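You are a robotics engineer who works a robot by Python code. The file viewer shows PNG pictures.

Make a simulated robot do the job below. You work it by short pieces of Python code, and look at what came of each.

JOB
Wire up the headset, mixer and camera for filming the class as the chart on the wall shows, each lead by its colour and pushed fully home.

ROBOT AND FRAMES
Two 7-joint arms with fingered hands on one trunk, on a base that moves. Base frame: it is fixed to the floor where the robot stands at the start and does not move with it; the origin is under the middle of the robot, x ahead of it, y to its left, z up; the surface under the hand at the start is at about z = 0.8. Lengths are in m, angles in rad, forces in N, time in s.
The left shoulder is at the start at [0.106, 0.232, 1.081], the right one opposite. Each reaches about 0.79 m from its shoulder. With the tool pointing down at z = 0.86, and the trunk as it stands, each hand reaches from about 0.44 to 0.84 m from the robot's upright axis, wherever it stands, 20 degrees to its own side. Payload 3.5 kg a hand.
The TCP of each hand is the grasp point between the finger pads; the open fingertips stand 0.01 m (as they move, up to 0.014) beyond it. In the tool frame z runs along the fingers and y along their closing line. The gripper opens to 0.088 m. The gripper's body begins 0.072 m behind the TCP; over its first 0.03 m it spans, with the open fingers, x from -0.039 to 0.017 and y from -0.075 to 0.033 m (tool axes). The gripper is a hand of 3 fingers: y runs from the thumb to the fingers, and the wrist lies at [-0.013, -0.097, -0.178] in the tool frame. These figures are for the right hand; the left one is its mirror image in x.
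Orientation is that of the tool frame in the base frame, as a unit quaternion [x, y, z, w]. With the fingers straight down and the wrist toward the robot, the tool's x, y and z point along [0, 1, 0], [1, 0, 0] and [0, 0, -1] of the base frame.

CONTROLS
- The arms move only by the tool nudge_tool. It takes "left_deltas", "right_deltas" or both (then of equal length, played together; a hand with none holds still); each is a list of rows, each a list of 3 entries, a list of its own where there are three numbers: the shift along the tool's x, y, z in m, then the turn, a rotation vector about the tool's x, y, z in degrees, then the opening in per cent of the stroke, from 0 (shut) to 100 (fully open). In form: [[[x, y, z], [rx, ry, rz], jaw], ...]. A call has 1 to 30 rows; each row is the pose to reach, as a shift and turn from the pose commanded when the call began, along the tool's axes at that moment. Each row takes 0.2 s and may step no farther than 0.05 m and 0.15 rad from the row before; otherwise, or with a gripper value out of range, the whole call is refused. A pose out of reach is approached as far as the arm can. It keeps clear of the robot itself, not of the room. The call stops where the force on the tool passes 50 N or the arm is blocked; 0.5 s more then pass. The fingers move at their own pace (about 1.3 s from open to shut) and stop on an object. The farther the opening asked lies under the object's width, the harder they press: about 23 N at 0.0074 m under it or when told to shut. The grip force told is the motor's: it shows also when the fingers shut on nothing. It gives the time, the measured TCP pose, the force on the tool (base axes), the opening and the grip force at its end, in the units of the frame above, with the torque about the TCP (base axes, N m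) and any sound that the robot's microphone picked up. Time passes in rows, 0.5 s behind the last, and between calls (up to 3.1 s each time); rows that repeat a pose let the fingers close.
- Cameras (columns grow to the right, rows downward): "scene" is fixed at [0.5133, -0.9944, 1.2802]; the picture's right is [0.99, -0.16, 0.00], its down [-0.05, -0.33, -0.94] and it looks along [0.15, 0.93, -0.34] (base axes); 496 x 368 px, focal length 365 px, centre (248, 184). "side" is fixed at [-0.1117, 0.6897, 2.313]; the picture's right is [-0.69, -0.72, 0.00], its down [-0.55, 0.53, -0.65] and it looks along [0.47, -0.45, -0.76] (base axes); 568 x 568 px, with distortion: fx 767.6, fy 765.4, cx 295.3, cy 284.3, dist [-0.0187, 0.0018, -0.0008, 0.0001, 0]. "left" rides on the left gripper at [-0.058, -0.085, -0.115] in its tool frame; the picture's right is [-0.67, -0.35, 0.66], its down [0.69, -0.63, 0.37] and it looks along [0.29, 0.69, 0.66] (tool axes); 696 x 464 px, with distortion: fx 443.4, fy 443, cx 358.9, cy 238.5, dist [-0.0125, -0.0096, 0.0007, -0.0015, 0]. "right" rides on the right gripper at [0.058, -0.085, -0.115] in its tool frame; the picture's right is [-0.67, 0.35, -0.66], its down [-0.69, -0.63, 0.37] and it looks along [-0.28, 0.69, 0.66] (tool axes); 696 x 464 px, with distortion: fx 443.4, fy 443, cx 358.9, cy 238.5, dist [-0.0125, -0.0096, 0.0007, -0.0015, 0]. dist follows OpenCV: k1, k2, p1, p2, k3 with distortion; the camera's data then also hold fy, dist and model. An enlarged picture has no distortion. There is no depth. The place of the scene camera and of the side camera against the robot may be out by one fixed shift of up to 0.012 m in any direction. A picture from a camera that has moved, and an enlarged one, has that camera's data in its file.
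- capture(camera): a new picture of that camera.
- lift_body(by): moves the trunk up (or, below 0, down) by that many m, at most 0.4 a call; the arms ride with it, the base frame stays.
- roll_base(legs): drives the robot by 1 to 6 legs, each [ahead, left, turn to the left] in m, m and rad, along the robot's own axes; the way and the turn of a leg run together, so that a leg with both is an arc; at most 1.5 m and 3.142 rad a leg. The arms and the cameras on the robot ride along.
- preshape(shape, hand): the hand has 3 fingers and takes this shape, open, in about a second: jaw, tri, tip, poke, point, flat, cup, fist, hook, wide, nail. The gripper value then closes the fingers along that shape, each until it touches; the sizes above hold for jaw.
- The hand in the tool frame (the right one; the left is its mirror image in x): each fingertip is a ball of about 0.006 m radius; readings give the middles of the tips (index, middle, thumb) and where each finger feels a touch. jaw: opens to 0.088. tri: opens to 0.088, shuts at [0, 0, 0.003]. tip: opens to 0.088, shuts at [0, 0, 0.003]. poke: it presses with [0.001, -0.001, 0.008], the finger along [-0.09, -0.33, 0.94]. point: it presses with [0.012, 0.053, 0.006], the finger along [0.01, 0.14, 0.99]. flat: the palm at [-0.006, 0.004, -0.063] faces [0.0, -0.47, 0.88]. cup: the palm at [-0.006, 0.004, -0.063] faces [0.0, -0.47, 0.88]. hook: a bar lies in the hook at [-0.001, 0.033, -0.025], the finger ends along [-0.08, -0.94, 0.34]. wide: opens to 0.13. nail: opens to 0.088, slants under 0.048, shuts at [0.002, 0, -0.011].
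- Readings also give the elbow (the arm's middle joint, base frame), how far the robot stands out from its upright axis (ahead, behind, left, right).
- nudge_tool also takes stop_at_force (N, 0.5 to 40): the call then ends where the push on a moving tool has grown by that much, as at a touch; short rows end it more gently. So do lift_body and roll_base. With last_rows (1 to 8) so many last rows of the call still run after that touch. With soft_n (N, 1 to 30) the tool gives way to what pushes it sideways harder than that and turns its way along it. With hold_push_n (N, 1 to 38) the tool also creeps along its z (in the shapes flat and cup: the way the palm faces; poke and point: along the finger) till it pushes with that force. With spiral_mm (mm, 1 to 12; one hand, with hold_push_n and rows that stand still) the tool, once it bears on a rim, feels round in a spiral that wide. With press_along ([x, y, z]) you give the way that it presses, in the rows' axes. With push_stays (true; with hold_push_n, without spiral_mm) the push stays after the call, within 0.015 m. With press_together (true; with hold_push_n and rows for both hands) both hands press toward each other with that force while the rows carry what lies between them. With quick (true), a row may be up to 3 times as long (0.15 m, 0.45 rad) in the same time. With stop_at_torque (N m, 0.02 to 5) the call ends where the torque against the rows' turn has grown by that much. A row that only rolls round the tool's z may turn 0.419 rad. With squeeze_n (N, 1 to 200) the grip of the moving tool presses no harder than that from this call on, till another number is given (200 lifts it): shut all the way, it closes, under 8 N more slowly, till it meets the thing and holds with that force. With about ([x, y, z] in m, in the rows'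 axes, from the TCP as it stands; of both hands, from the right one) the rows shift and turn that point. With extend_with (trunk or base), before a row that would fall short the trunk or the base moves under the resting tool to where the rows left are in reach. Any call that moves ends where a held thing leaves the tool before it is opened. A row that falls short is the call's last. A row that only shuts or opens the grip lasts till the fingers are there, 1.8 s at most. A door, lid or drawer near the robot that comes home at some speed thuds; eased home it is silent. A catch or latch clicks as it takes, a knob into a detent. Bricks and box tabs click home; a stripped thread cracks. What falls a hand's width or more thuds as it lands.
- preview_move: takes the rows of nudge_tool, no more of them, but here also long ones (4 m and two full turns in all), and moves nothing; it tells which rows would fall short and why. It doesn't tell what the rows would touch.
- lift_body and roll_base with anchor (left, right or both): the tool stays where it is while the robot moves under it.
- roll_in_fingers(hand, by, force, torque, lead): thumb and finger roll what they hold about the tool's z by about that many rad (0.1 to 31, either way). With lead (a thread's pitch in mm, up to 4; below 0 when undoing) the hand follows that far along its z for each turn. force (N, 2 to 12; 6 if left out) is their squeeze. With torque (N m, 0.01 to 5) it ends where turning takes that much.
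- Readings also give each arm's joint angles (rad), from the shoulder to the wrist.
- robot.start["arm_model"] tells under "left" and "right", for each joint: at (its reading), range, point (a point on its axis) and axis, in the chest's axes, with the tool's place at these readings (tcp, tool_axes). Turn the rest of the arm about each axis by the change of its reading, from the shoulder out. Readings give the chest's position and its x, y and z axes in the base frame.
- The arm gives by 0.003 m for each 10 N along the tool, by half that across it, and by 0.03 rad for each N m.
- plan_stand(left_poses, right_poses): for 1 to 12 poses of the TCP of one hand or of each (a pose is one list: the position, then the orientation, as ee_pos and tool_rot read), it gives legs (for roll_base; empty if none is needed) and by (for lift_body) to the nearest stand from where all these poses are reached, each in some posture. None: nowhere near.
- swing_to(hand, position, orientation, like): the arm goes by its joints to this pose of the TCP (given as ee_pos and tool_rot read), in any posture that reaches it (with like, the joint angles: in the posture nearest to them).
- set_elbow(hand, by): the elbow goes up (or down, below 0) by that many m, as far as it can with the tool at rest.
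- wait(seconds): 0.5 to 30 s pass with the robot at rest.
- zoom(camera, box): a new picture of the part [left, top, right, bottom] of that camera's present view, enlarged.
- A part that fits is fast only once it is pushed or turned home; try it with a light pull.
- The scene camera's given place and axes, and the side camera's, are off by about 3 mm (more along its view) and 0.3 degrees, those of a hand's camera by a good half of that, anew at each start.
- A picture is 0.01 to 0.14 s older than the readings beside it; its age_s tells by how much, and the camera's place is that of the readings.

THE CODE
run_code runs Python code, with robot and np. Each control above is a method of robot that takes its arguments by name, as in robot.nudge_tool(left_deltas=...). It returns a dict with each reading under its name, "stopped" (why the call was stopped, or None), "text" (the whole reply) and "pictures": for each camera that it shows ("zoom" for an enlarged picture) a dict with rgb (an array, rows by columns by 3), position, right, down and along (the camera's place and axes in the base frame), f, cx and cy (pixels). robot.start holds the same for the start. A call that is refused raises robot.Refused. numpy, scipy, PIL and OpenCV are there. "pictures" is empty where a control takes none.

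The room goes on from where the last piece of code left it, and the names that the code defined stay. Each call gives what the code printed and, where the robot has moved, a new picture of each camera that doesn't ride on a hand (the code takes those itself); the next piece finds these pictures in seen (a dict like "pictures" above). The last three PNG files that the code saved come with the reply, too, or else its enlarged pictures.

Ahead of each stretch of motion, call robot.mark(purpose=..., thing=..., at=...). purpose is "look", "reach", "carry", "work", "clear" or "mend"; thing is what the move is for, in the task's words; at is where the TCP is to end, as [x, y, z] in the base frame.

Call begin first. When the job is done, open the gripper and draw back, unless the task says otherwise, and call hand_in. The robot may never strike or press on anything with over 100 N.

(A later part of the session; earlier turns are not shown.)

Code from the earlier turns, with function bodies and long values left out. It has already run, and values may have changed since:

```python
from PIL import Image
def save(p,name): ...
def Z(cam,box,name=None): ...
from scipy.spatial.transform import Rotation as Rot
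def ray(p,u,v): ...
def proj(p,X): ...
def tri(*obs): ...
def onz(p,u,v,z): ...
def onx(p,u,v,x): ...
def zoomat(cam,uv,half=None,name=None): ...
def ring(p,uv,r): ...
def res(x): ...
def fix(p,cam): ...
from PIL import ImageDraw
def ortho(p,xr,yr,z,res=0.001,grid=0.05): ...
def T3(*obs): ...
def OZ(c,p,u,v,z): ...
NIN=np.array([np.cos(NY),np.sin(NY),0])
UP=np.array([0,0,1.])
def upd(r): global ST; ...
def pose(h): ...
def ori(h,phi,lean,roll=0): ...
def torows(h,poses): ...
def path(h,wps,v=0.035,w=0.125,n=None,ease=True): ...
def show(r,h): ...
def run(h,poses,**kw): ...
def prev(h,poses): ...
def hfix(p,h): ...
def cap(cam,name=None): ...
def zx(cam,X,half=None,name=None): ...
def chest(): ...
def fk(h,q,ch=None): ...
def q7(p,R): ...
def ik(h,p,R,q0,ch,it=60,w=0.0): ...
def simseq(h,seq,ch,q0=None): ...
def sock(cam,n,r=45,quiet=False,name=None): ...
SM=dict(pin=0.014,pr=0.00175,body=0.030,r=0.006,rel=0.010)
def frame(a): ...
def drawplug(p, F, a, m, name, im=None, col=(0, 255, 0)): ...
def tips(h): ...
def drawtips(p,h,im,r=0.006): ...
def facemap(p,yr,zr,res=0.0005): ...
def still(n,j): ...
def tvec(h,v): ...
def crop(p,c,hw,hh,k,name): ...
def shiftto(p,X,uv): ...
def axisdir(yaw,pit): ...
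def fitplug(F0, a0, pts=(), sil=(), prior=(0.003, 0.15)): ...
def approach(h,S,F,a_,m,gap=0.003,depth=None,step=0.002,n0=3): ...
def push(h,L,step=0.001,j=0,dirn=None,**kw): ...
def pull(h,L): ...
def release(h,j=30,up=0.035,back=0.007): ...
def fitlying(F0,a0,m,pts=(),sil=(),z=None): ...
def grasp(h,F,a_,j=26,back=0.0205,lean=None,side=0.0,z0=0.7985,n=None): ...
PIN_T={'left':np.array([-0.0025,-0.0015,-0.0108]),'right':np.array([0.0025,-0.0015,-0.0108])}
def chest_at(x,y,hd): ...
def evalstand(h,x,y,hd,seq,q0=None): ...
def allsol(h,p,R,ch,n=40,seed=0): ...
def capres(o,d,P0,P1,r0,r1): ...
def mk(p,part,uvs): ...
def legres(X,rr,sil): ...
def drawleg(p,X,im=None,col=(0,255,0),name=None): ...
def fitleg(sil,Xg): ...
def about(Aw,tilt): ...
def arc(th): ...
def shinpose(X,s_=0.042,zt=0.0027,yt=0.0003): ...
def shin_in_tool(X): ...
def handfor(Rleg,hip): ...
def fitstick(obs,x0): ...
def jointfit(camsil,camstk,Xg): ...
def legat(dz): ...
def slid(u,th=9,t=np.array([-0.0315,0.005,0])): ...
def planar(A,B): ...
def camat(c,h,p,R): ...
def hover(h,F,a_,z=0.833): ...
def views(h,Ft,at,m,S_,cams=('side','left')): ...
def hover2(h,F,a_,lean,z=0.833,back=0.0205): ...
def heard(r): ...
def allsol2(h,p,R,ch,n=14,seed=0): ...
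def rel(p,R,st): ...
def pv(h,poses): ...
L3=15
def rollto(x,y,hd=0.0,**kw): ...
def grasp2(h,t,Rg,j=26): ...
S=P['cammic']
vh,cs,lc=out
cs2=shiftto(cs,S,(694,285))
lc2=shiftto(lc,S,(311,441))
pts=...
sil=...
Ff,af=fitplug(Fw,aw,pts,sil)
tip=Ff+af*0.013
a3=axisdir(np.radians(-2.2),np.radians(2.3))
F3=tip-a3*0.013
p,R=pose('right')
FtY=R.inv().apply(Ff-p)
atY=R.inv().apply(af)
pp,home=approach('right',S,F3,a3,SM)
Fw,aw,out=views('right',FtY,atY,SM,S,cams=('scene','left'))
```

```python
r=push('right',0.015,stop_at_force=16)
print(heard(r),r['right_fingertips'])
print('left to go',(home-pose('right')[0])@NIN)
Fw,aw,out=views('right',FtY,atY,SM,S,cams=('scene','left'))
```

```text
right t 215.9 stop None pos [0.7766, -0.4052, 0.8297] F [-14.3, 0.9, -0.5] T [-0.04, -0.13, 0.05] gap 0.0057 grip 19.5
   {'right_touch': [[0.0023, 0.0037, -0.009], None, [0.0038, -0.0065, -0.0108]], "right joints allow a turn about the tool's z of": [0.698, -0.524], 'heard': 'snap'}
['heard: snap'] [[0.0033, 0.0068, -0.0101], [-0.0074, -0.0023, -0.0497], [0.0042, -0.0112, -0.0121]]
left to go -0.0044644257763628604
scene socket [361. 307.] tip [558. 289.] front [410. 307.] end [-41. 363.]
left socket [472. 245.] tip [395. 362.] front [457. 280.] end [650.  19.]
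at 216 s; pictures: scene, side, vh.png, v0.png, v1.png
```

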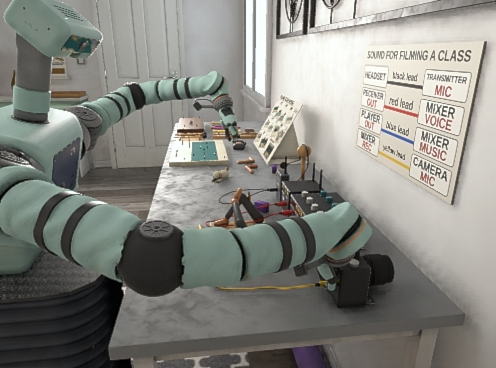

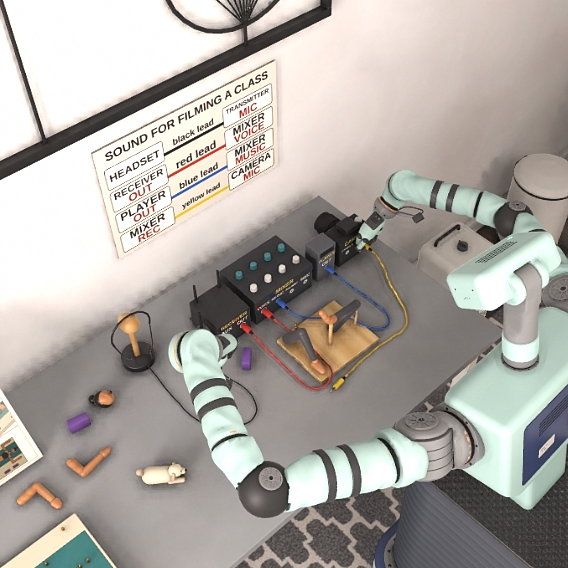

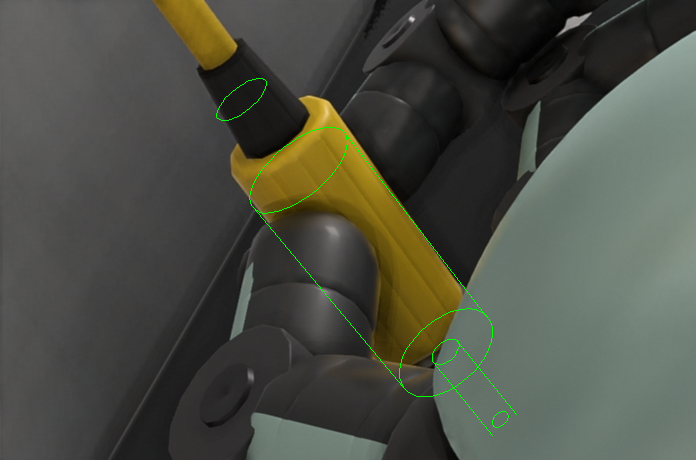

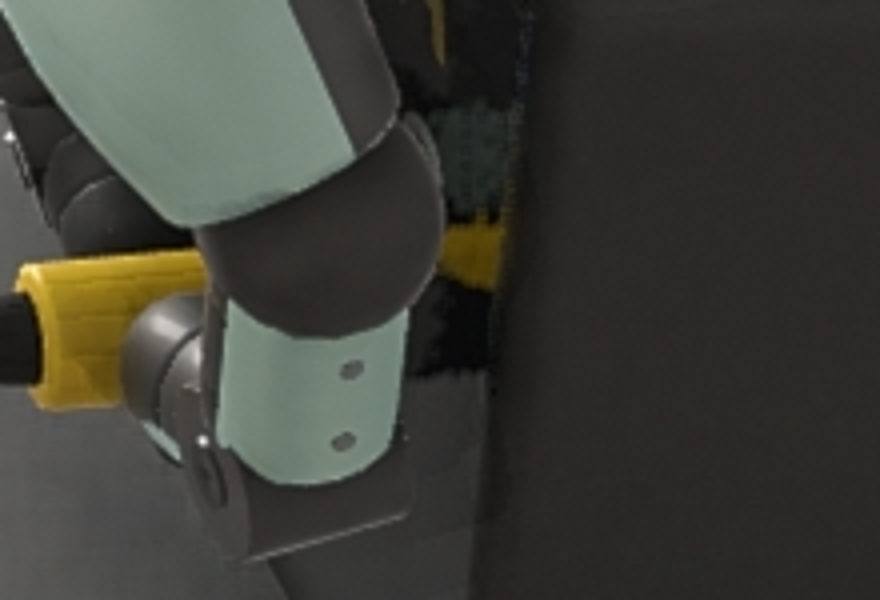

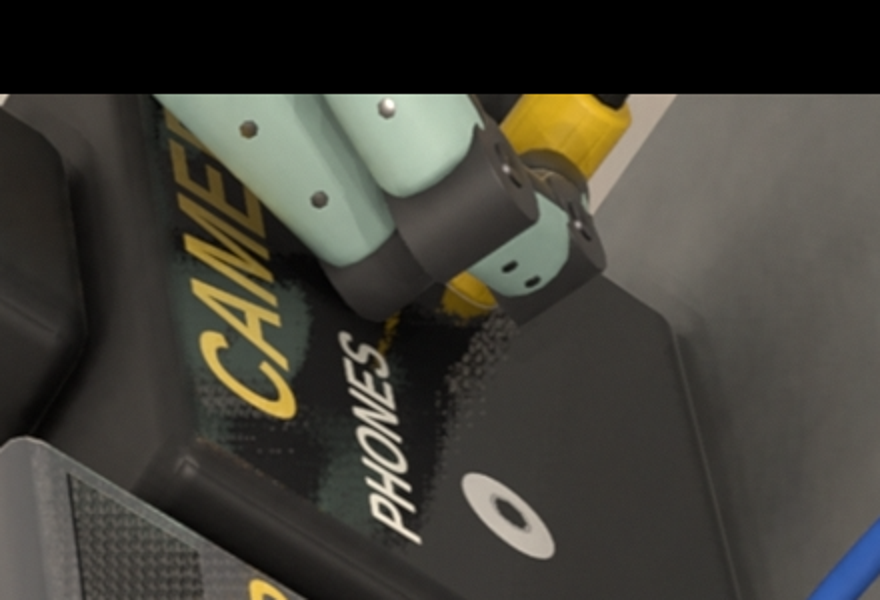

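```python
robot.mark(purpose='work',thing='light pull on yellow plug in camera MIC',at=[float(x) for x in pose('right')[0]-NIN*0.004])
r=pull('right',0.0075)
zd=zx('side',[0.60,-0.22,0.81],95)
ortho(zd,(0.38,0.82),(-0.48,0.04),0.803,res=0.0005).save('a.png')
zs=zx('scene',[0.63,-0.37,0.81],70,'b.png')
```

```text
right t 217.4 stop None pos [0.7734, -0.406, 0.8288] F [-0.2, -0.1, 0.5] T [0.01, 0.04, 0.0] gap 0.006 grip 9.4
   {'left_mean force': [-0.16, 0.05, 0.04], 'right_mean force': [1.16, 0.22, 1.37], 'right_touch': [[0.003, 0.0035, -0.0089], None, [0.0022, -0.0083, -0.0102]], "right joints allow a turn about the tool's z of": [0.698, -0.698]}
at 217 s; pictures: scene, side, a.png, b.png
```

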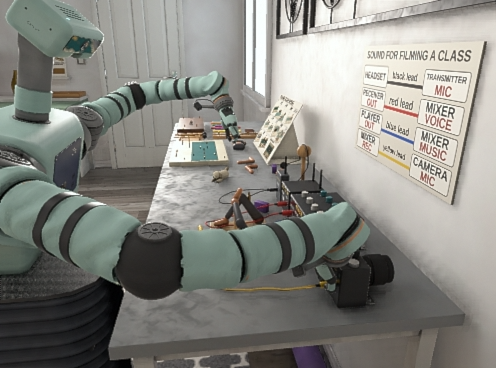

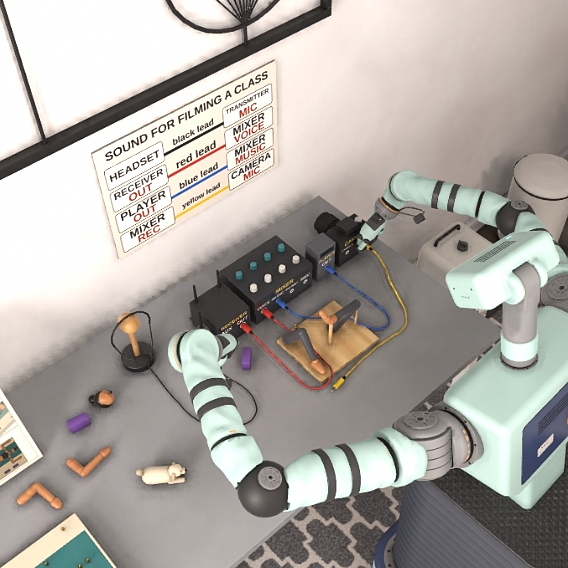

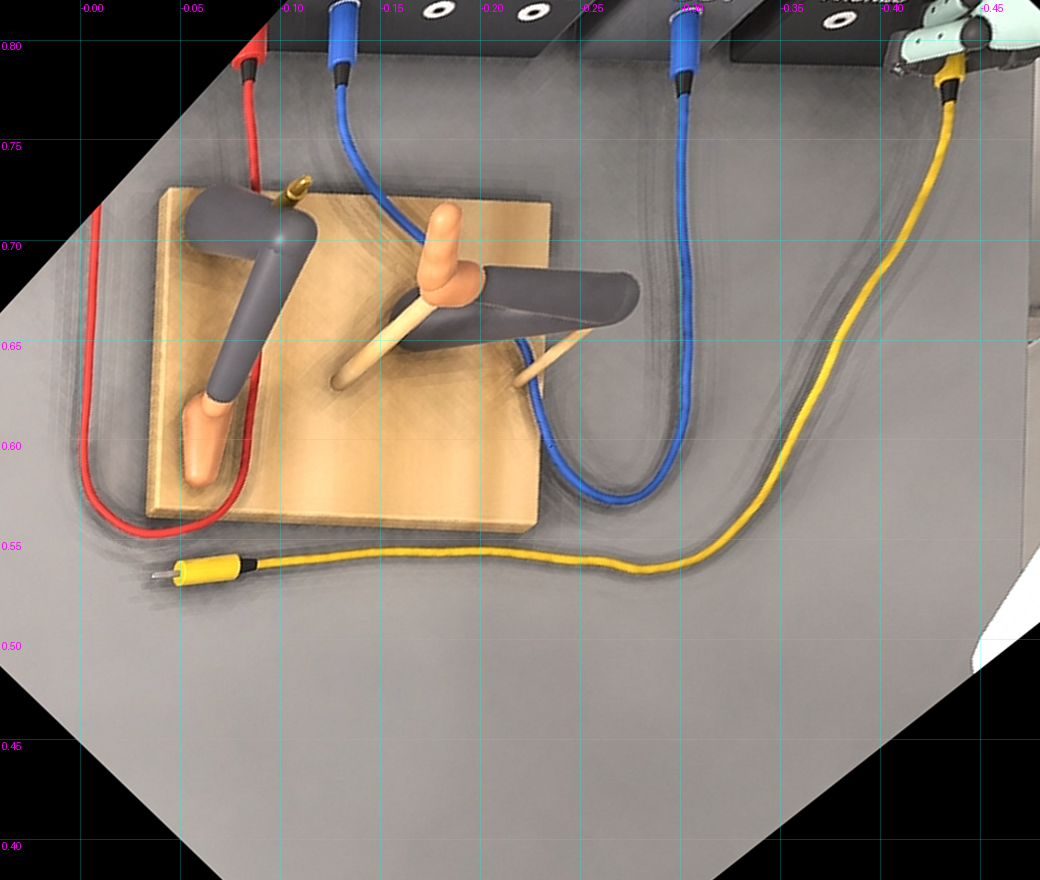

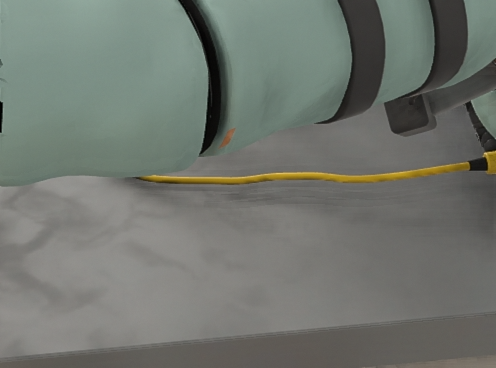

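```python
p,R=pose('right')
robot.mark(purpose='clear',thing='yellow plug in camera MIC',at=[float(x) for x in p-NIN*0.014+UP*0.036])
r=run('right',[(p,R,25),(p-NIN*0.002+UP*0.008,R,25),(p-NIN*0.007+UP*0.022,R,26),(p-NIN*0.014+UP*0.036,R,26)])
Rs=ori('right',50,L3); c0=np.array([0.574,-0.308,0.806]); ts=c0-Rs.apply(PIN_T['right']); ts[2]=0.799; print(ts)
robot.mark(purpose='reach',thing='bend of the yellow lead',at=[float(x) for x in ts])
pp=path('right',[(np.array([0.68,-0.37,0.872]),ori('right',18,L3),26),(ts+[0.008,-0.004,0.05],ori('right',47,L3),26),(ts+UP*0.024,Rs,26)],v=0.033)
print(len(pp),pv('right',pp))
r=run('right',pp); print(r['right_elbow'],r['right_joint angles'])
zh=zx('right',c0,200); 
im=Image.fromarray(zh['rgb'].astype(np.uint8)); d=ImageDraw.Draw(im)
for s_ in (-0.041,-0.018,0.018,0.031):
    u,v=proj(zh,c0+Rs.apply([0,s_,0])-UP*0.004); d.ellipse([u-5,v-5,u+5,v+5],outline=(0,255,0))
im.save('a.png')
z=zx('scene',S,None); q=crop(z,proj(z,S),110,75,4,'b.png')
z=zx('left',S,None,'c.png')
```

```text
right t 219.6 stop None pos [0.7592, -0.405, 0.8662] F [-0.4, -0.5, 0.3] T [-0.05, 0.03, 0.0] gap 0.0231 grip 0.0
   {"right joints allow a turn about the tool's z of": [0.873, -1.222]}
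[ 0.5762 -0.303   0.799 ]
9 every row is in reach
right t 221.9 stop None pos [0.5759, -0.3025, 0.8236] F [-0.1, -0.4, 0.4] T [-0.02, 0.0, 0.04] gap 0.0231 grip 0.0
   {"right joints allow a turn about the tool's z of": [1.222, -3.142]}
[0.4391, -0.6136, 1.0115] [1.262, 1.063, -1.049, 1.794, 2.47, -1.496, -1.237]
at 222 s; pictures: scene, side, a.png, b.png, c.png
```

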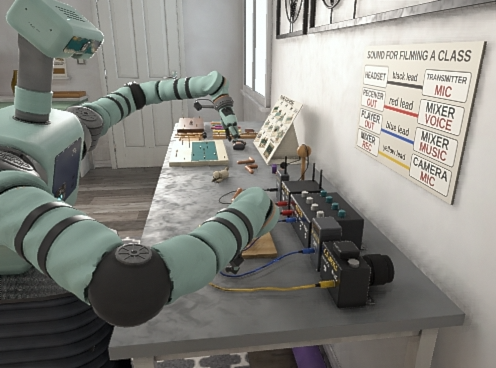

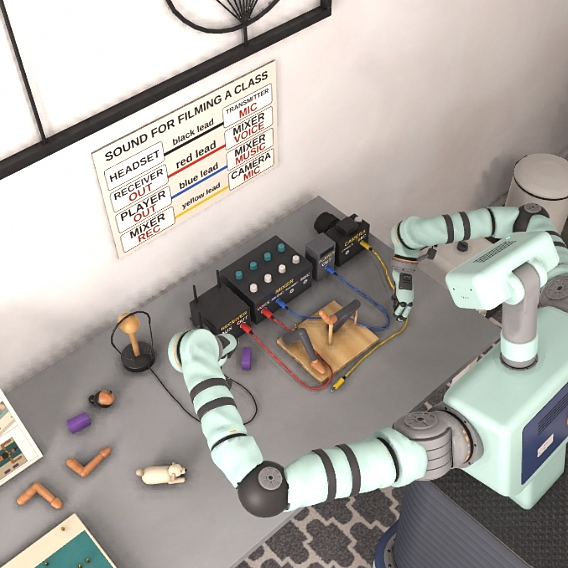

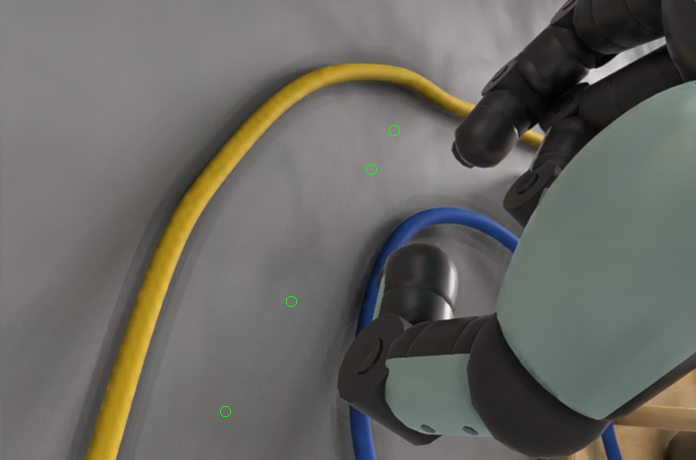

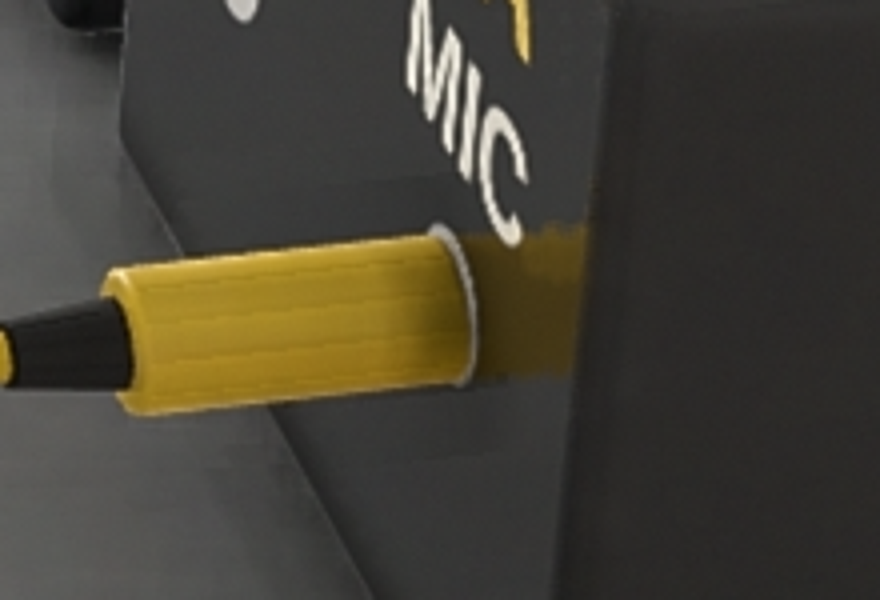

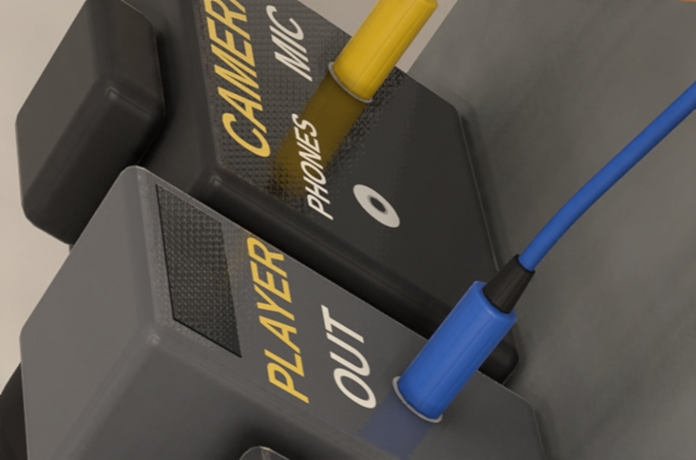

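```python
te=np.array([0.447,-0.335,0.799])
r=run('right',[(ts+UP*0.014,Rs,26),(ts+UP*0.005,Rs,26),(ts,Rs,26)])
robot.mark(purpose='work',thing='draw the yellow lead so that its free plug comes clear of the stand',at=[float(x) for x in te])
pp=[(ts+(te-ts)*u,Rs,26) for u in np.linspace(0,0.5,9)[1:]]
print(pv('right',pp+[(te,Rs,26)]))
r=run('right',pp,stop_at_force=4)
zh=zx('right',pose('right')[0]+UP*0.005,200,'b.png')
zd=zx('side',[0.58,-0.22,0.81],95)
ortho(zd,(0.38,0.82),(-0.48,0.04),0.803,res=0.0005).save('a.png')
```

```text
right t 223.0 stop None pos [0.5749, -0.3034, 0.7974] F [-0.9, -0.9, -0.4] T [-0.01, 0.01, 0.01] gap 0.0231 grip 0.1
   {"right joints allow a turn about the tool's z of": [1.222, -2.967]}
every row is in reach
right t 226.2 stop None pos [0.5127, -0.3204, 0.8016] F [0.2, -0.5, -0.6] T [0.01, 0.01, -0.01] gap 0.0231 grip 0.1
   {"right joints allow a turn about the tool's z of": [1.047, -3.142]}
at 226 s; pictures: scene, side, b.png, a.png
```

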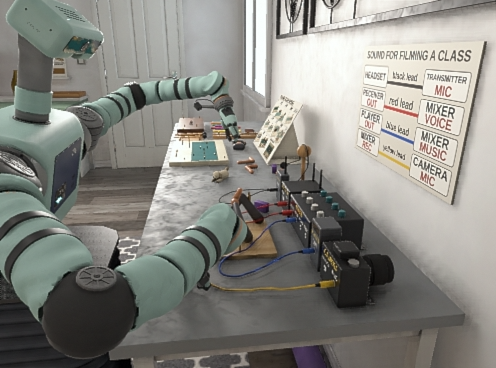

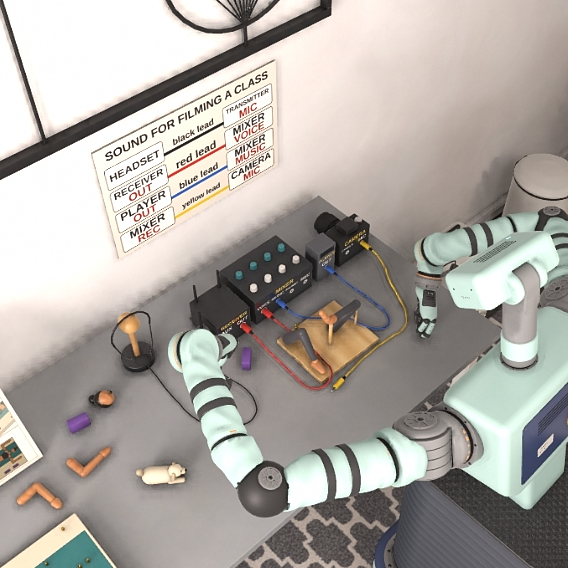

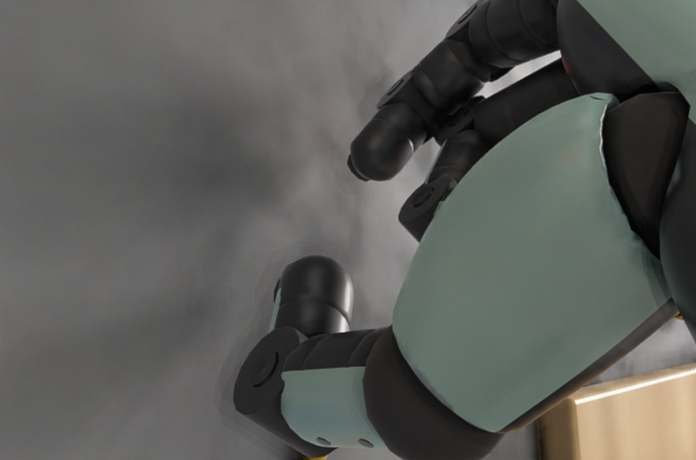

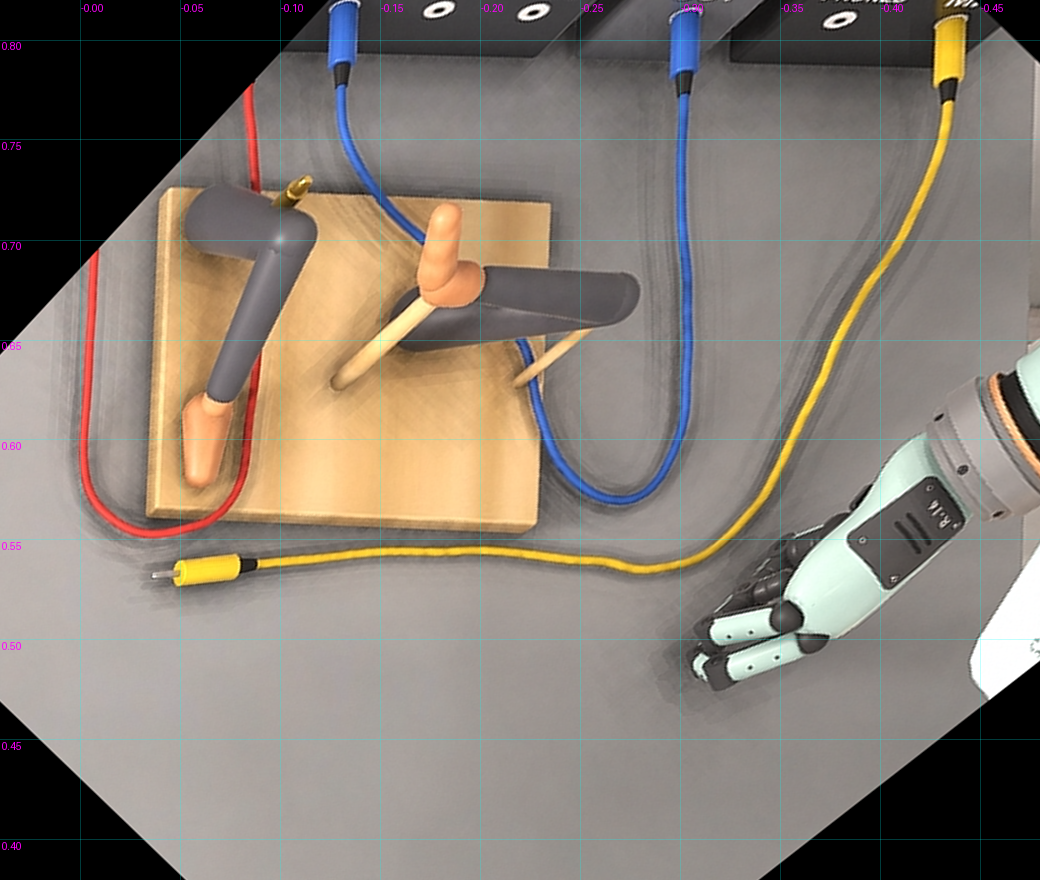

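```python
p,R=pose('right')
t1=ts+(te-ts)*0.04
robot.mark(purpose='mend',thing='bend of the yellow lead',at=[float(t1[0]),float(t1[1]),0.797])
pp=[(p+(t1-p)*0.15+UP*0.007,Rs,26),(p+(t1-p)*0.55+UP*0.011,Rs,26),(t1+[-0.003,0,0.009],Rs,26),(t1+UP*0.002,Rs,26),(t1-UP*0.001,Rs,26)]
r=run('right',pp)
p,R=pose('right'); t2=ts+(te-ts)*0.5
robot.mark(purpose='work',thing='draw the yellow lead so that its free plug comes clear of the stand',at=[float(te[0]),float(te[1]),0.797])
d_=t2-p; d_[2]=0
pp=[(p,R,26)]*3+[(p+d_*u,R,26) for u in (0.08,0.2,0.33,0.46,0.6,0.73,0.87,1.0)]
r=run('right',pp,hold_push_n=1.5,press_along=tvec('right',-UP))
zh=zx('right',pose('right')[0]+UP*0.005,200,'b.png')
zd=zx('side',[0.58,-0.22,0.81],95)
ortho(zd,(0.38,0.82),(-0.48,0.04),0.803,res=0.0005).save('a.png')
```

```text
right t 227.5 stop None pos [0.5711, -0.3044, 0.7965] F [-0.1, 0.5, 0.4] T [-0.05, -0.03, 0.0] gap 0.0232 grip 0.0
   {'right_touch': [[0.0055, 0.0149, -0.0048], None, None], "right joints allow a turn about the tool's z of": [1.222, -2.967]}
right t 230.2 stop None pos [0.5135, -0.3203, 0.7987] F [7.6, -2.5, 3.8] T [-0.01, 0.02, 0.12] gap 0.023 grip 0.2
   {"right joints allow a turn about the tool's z of": [1.047, -3.142]}
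at 230 s; pictures: scene, side, b.png, a.png
```

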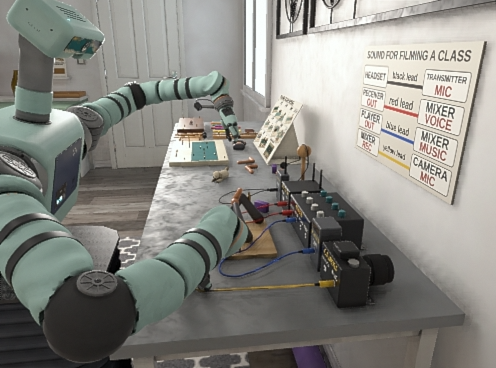

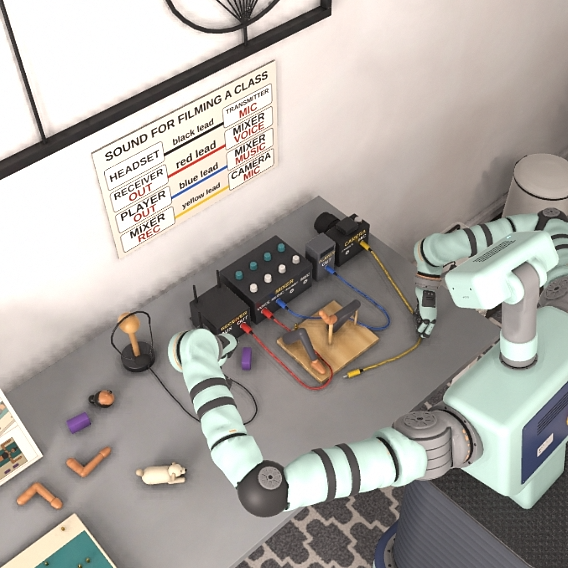

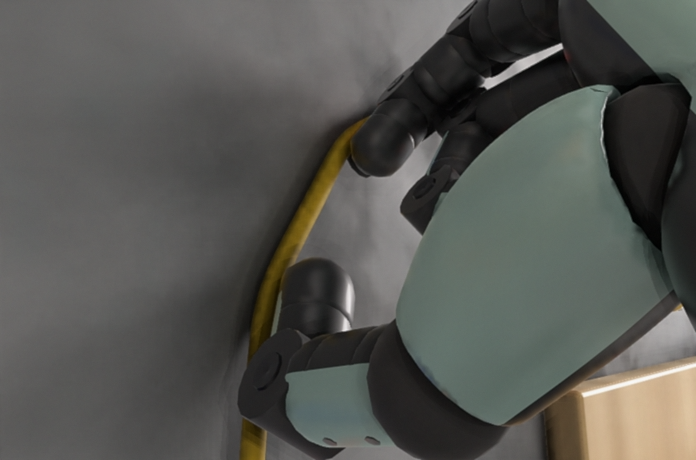

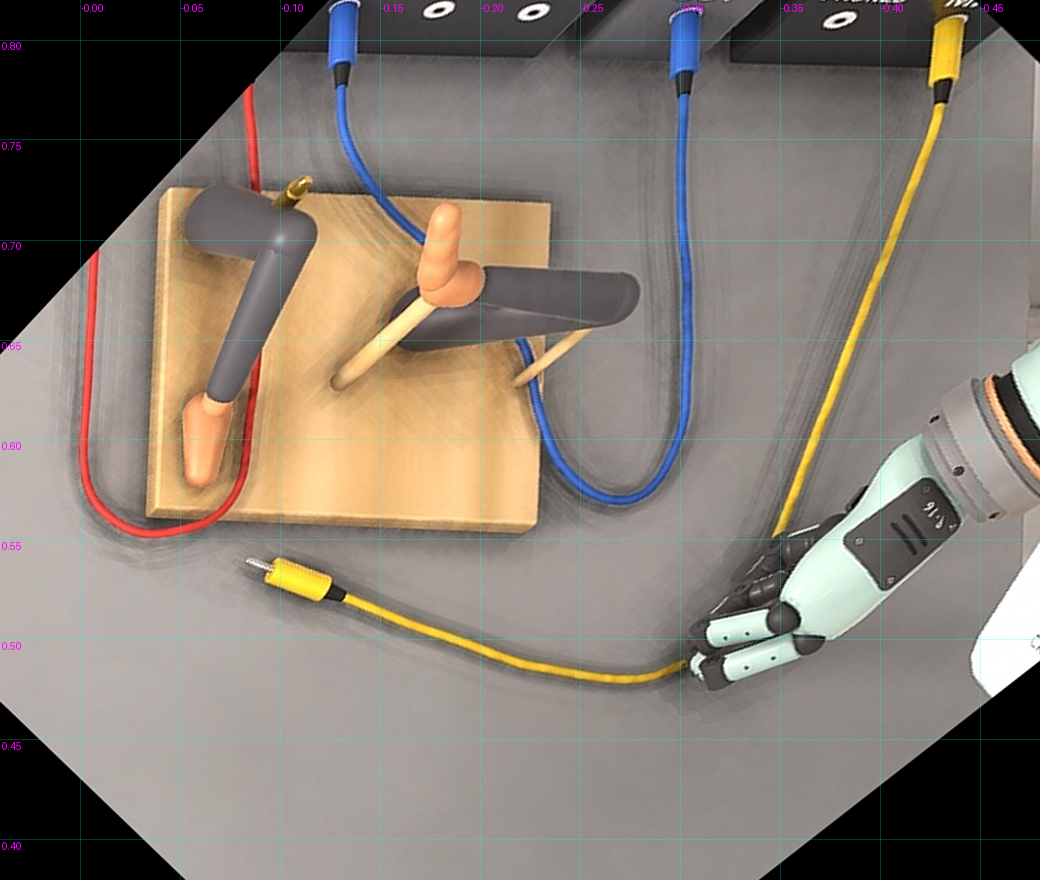

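```python
z=zx('scene',S,None); q=crop(z,proj(z,S),110,75,4,'b.png')
z=zx('left',S,None,'c.png'); print(r['text'][:900])
```

```text
time_s: 230.2
left_ee_pos: [0.6554, 0.1682, 0.9908]
left_tool_rot: [0.987, 0.137, 0.086, -0.009]
left_force: [-0.1, -0.4, 1.0]
left_torque: [-0.02, 0.01, -0.03]
left_finger_gap: 0.0233
left_grasp_force: 0.1
left_shape: nail
left_fingertips: [[-0.0017, 0.0185, -0.0113], [0.0062, -0.0027, -0.0408], [-0.0019, -0.0181, -0.0106]]
left_joint angles: [1.346, 1.639, -0.906, 1.632, 2.602, -1.396, -0.651]
left_elbow: [0.3298, 0.3334, 1.1248]
right_ee_pos: [0.5135, -0.3203, 0.7987]
right_tool_rot: [-0.42, 0.898, 0.059, 0.118]
right_force: [7.6, -2.5, 3.8]
right_torque: [-0.01, 0.02, 0.12]
right_finger_gap: 0.023
right_grasp_force: 0.2
right_shape: nail
right_fingertips: [[0.0026, 0.0159, -0.0109], [-0.0073, -0.0033, -0.0399], [0.0, -0.0188, -0.0111]]
right_joint angles: [1.094, 1.173, -1.007, 2.035, 2.346, -1.386, -1.229]
right_elbow: [0.4014, -0.6483, 1.0016]
right joints allow a turn about the to
at 230 s; pictures: b.png, c.png
```

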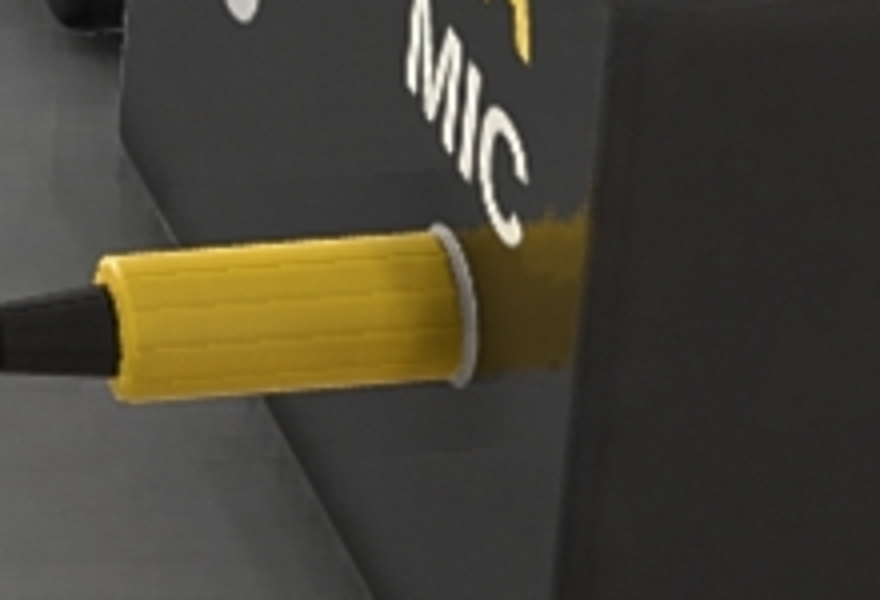

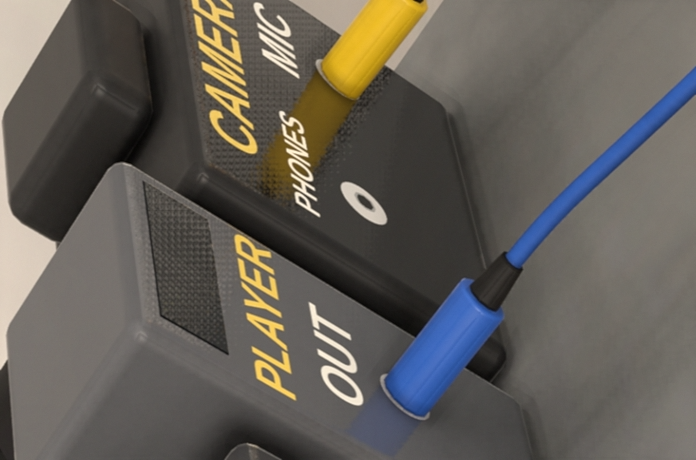

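```python
p,R=pose('right')
wp=[(0.008,-0.003),(0.0095,-0.011),(0.008,-0.022),(0.006,-0.034),(0.0045,-0.046),(0.0035,-0.058),(0.003,-0.07),(0.003,-0.082),(0.003,-0.093),(0.003,-0.10)]
robot.mark(purpose='work',thing='draw the yellow lead so that its free plug comes clear of the stand',at=[float(p[0]+0.003),float(p[1]-0.10),0.798])
pp=[(p+[x,y,0],R,26) for x,y in wp]; print(pv('right',pp))
r=run('right',pp,hold_push_n=1.5,press_along=tvec('right',-UP))
zh=zx('right',pose('right')[0]+UP*0.005,200,'b.png')
zd=zx('side',[0.58,-0.25,0.81],100)
ortho(zd,(0.38,0.82),(-0.48,0.04),0.803,res=0.0005).save('a.png')
z=zx('scene',S,None); q=crop(z,proj(z,S),110,75,4,'c.png')
```

```text
every row is in reach
right t 232.7 stop None pos [0.514, -0.4205, 0.7983] F [0.2, 0.1, -0.1] T [-0.02, -0.03, 0.0] gap 0.0235 grip 0.0
   {"right joints allow a turn about the tool's z of": [1.396, -2.618]}
at 233 s; pictures: scene, side, b.png, a.png, c.png
```

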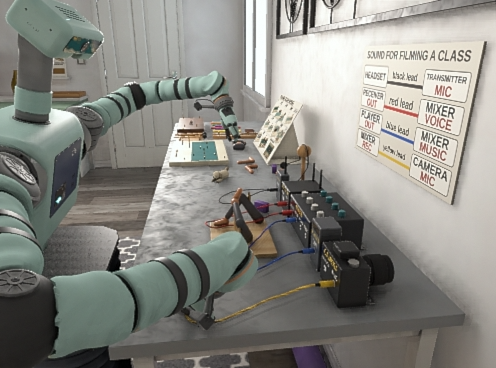

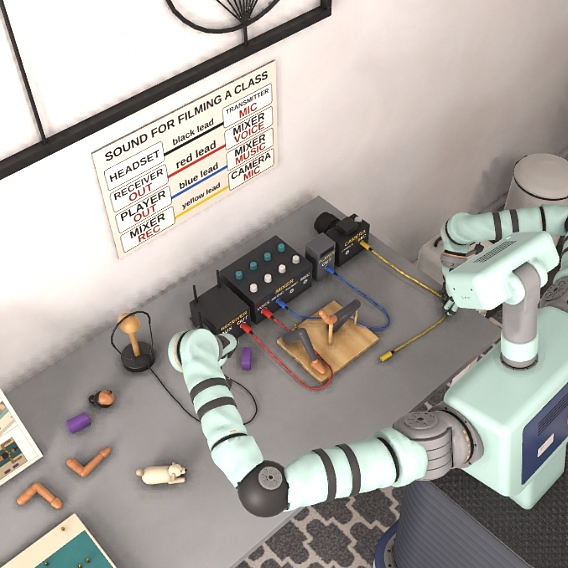

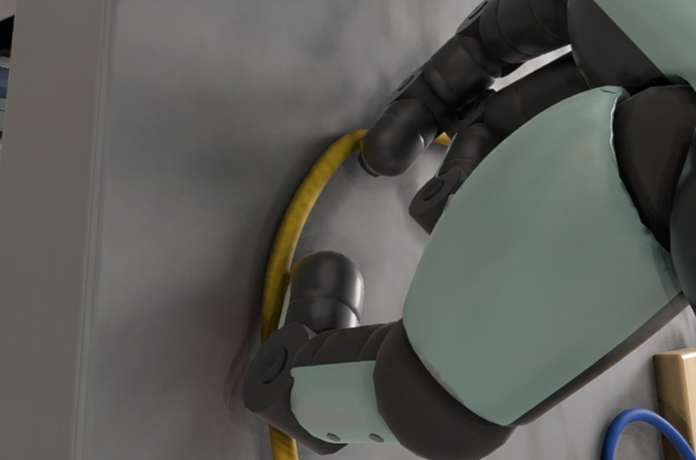

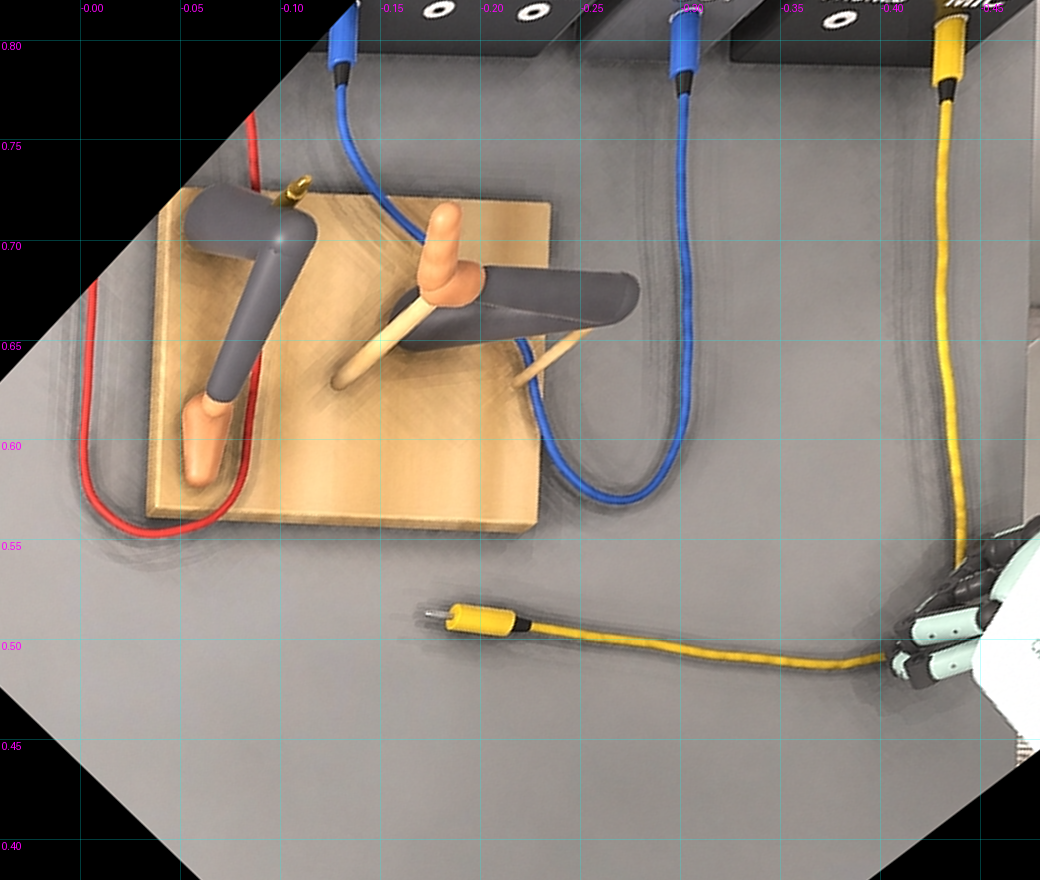

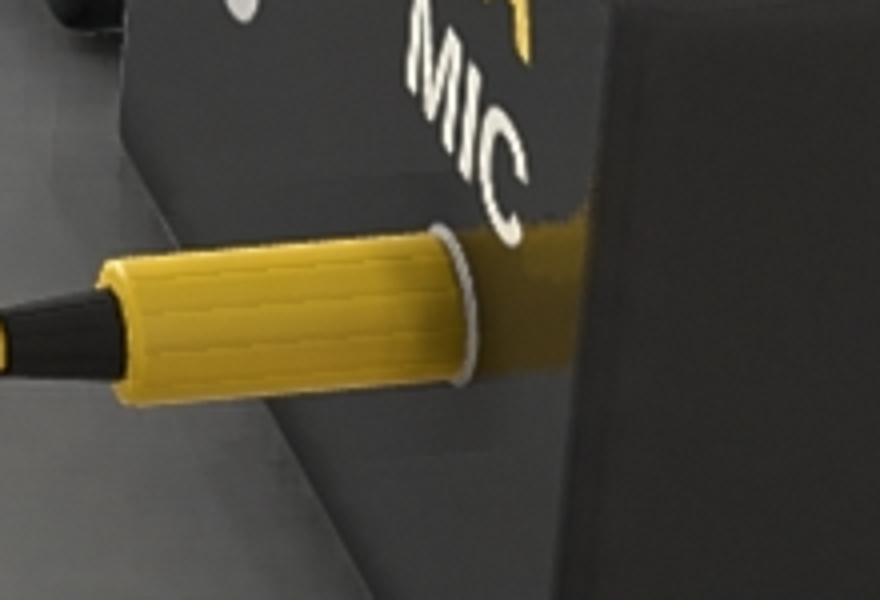

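```python
p,R=pose('right')
thumb_t=np.array([0.002,-0.0185,-0.011]); th=p+R.apply(thumb_t)
pp=[]
for u in (0.1,0.26,0.44,0.62,0.8,0.93,1.0):
    Ru=Rot.from_euler('z',np.radians(30*u))*R
    pp.append((th+np.array([0.0,-0.014,0])*u-Ru.apply(thumb_t),Ru,26))
print(pp[-1][0],pv('right',pp))
robot.mark(purpose='work',thing='draw the yellow lead so that its free plug comes clear of the stand',at=[float(x) for x in pp[-1][0]])
r=run('right',pp,hold_push_n=1.2,press_along=tvec('right',-UP)); print(r['right_elbow'],r['right_joint angles'])
zd=zx('side',[0.58,-0.25,0.81],100)
ortho(zd,(0.38,0.82),(-0.48,0.04),0.803,res=0.0005).save('a.png')
zd2=zx('side',[0.505,-0.23,0.806],None,'b.png')
```

```text
[ 0.5077 -0.4422  0.7983] every row is in reach
right t 234.5 stop None pos [0.5081, -0.4412, 0.8005] F [0.5, 0.5, 1.0] T [-0.06, 0.01, -0.02] gap 0.0231 grip 0.0
   {"right joints allow a turn about the tool's z of": [2.094, -2.269]}
[0.3741, -0.6687, 1.0278] [1.072, 1.318, -1.0, 1.866, 2.71, -1.96, -1.676]
at 234 s; pictures: scene, side, a.png, b.png
```

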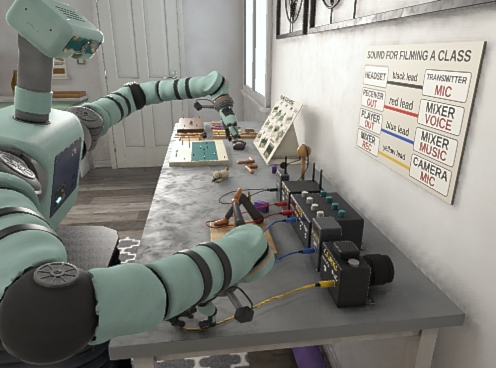

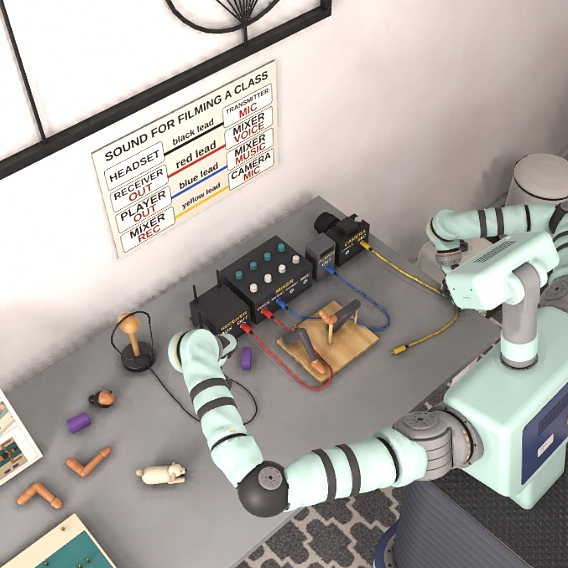

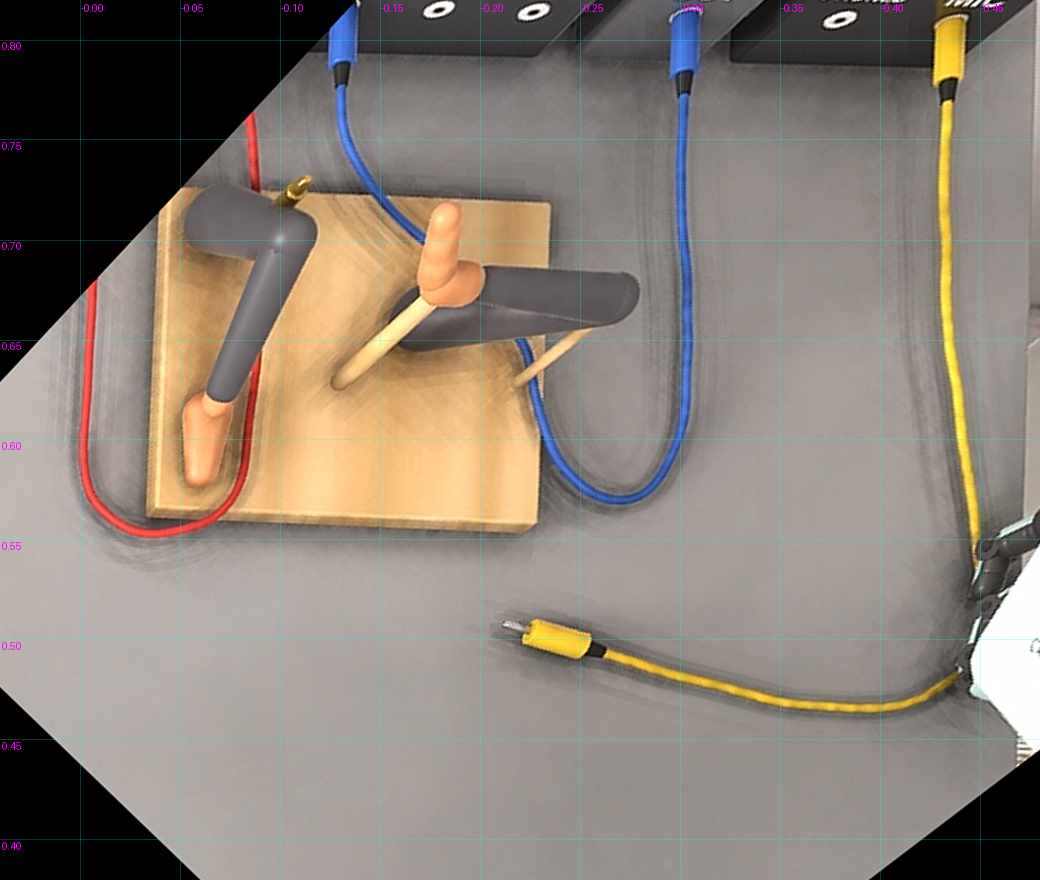

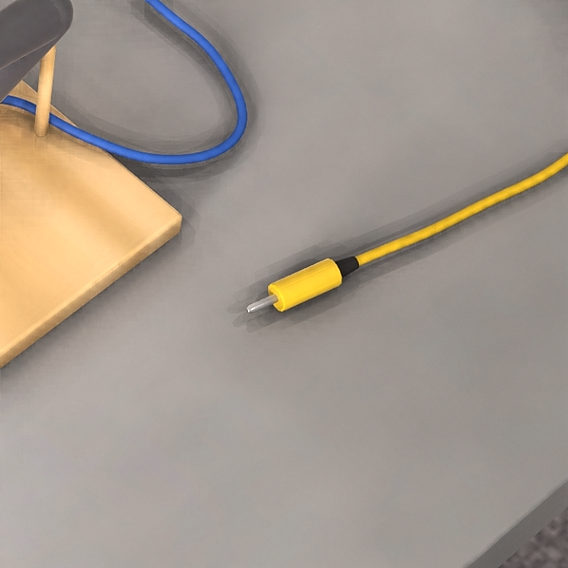

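```python
Y1,aY1=fitlying([0.503,-0.222],axisdir(np.radians(76),0),SM,pts=[(zd2,248,310,0.013,0.0005),(zd2,275,298,0,0.0005),(zd2,358,261,-0.039,0.0005)])
t,Rg=hover2('right',Y1,aY1,L3,z=0.833,back=0.022); print(t)
p,R=pose('right')
robot.mark(purpose='reach',thing='second yellow plug',at=[float(x) for x in t])
pp=path('right',[(p+[0.001,0.008,0.015],R,26),(p+[-0.002,0.05,0.042],R,26),(t+[0,-0.03,0.01],Rg,26),(t,Rg,26)],v=0.033)
print(len(pp),pv('right',pp+[(t-UP*0.036,Rg,26)]))
r=run('right',pp); print(r['right_elbow'],r['right_joint angles'])
zh=zx('right',Y1-aY1*0.015,130); drawplug(zh,Y1,aY1,SM,'vh.png')
zd2=zx('side',[0.55,-0.24,0.85],None,'b.png')
z=zx('scene',S,None); q=crop(z,proj(z,S),110,75,4,'c.png')
```

```text
F [ 0.5027 -0.2227] yaw 73.5 res [ 0.2  0.   0.   0.5 -0.1  0.2 -0.6  0.1 -0.3]
[ 0.4965 -0.2384  0.833 ]
8 every row is in reach
right t 236.5 stop None pos [0.4972, -0.2384, 0.8299] F [0.7, 1.0, 0.2] T [0.0, -0.03, -0.01] gap 0.023 grip 0.0
   {"right joints allow a turn about the tool's z of": [1.92, -2.967]}
[0.4715, -0.5687, 0.9934] [1.307, 0.874, -1.065, 1.943, 2.487, -1.677, -1.178]
at 236 s; pictures: scene, side, vh.png, b.png, c.png
```

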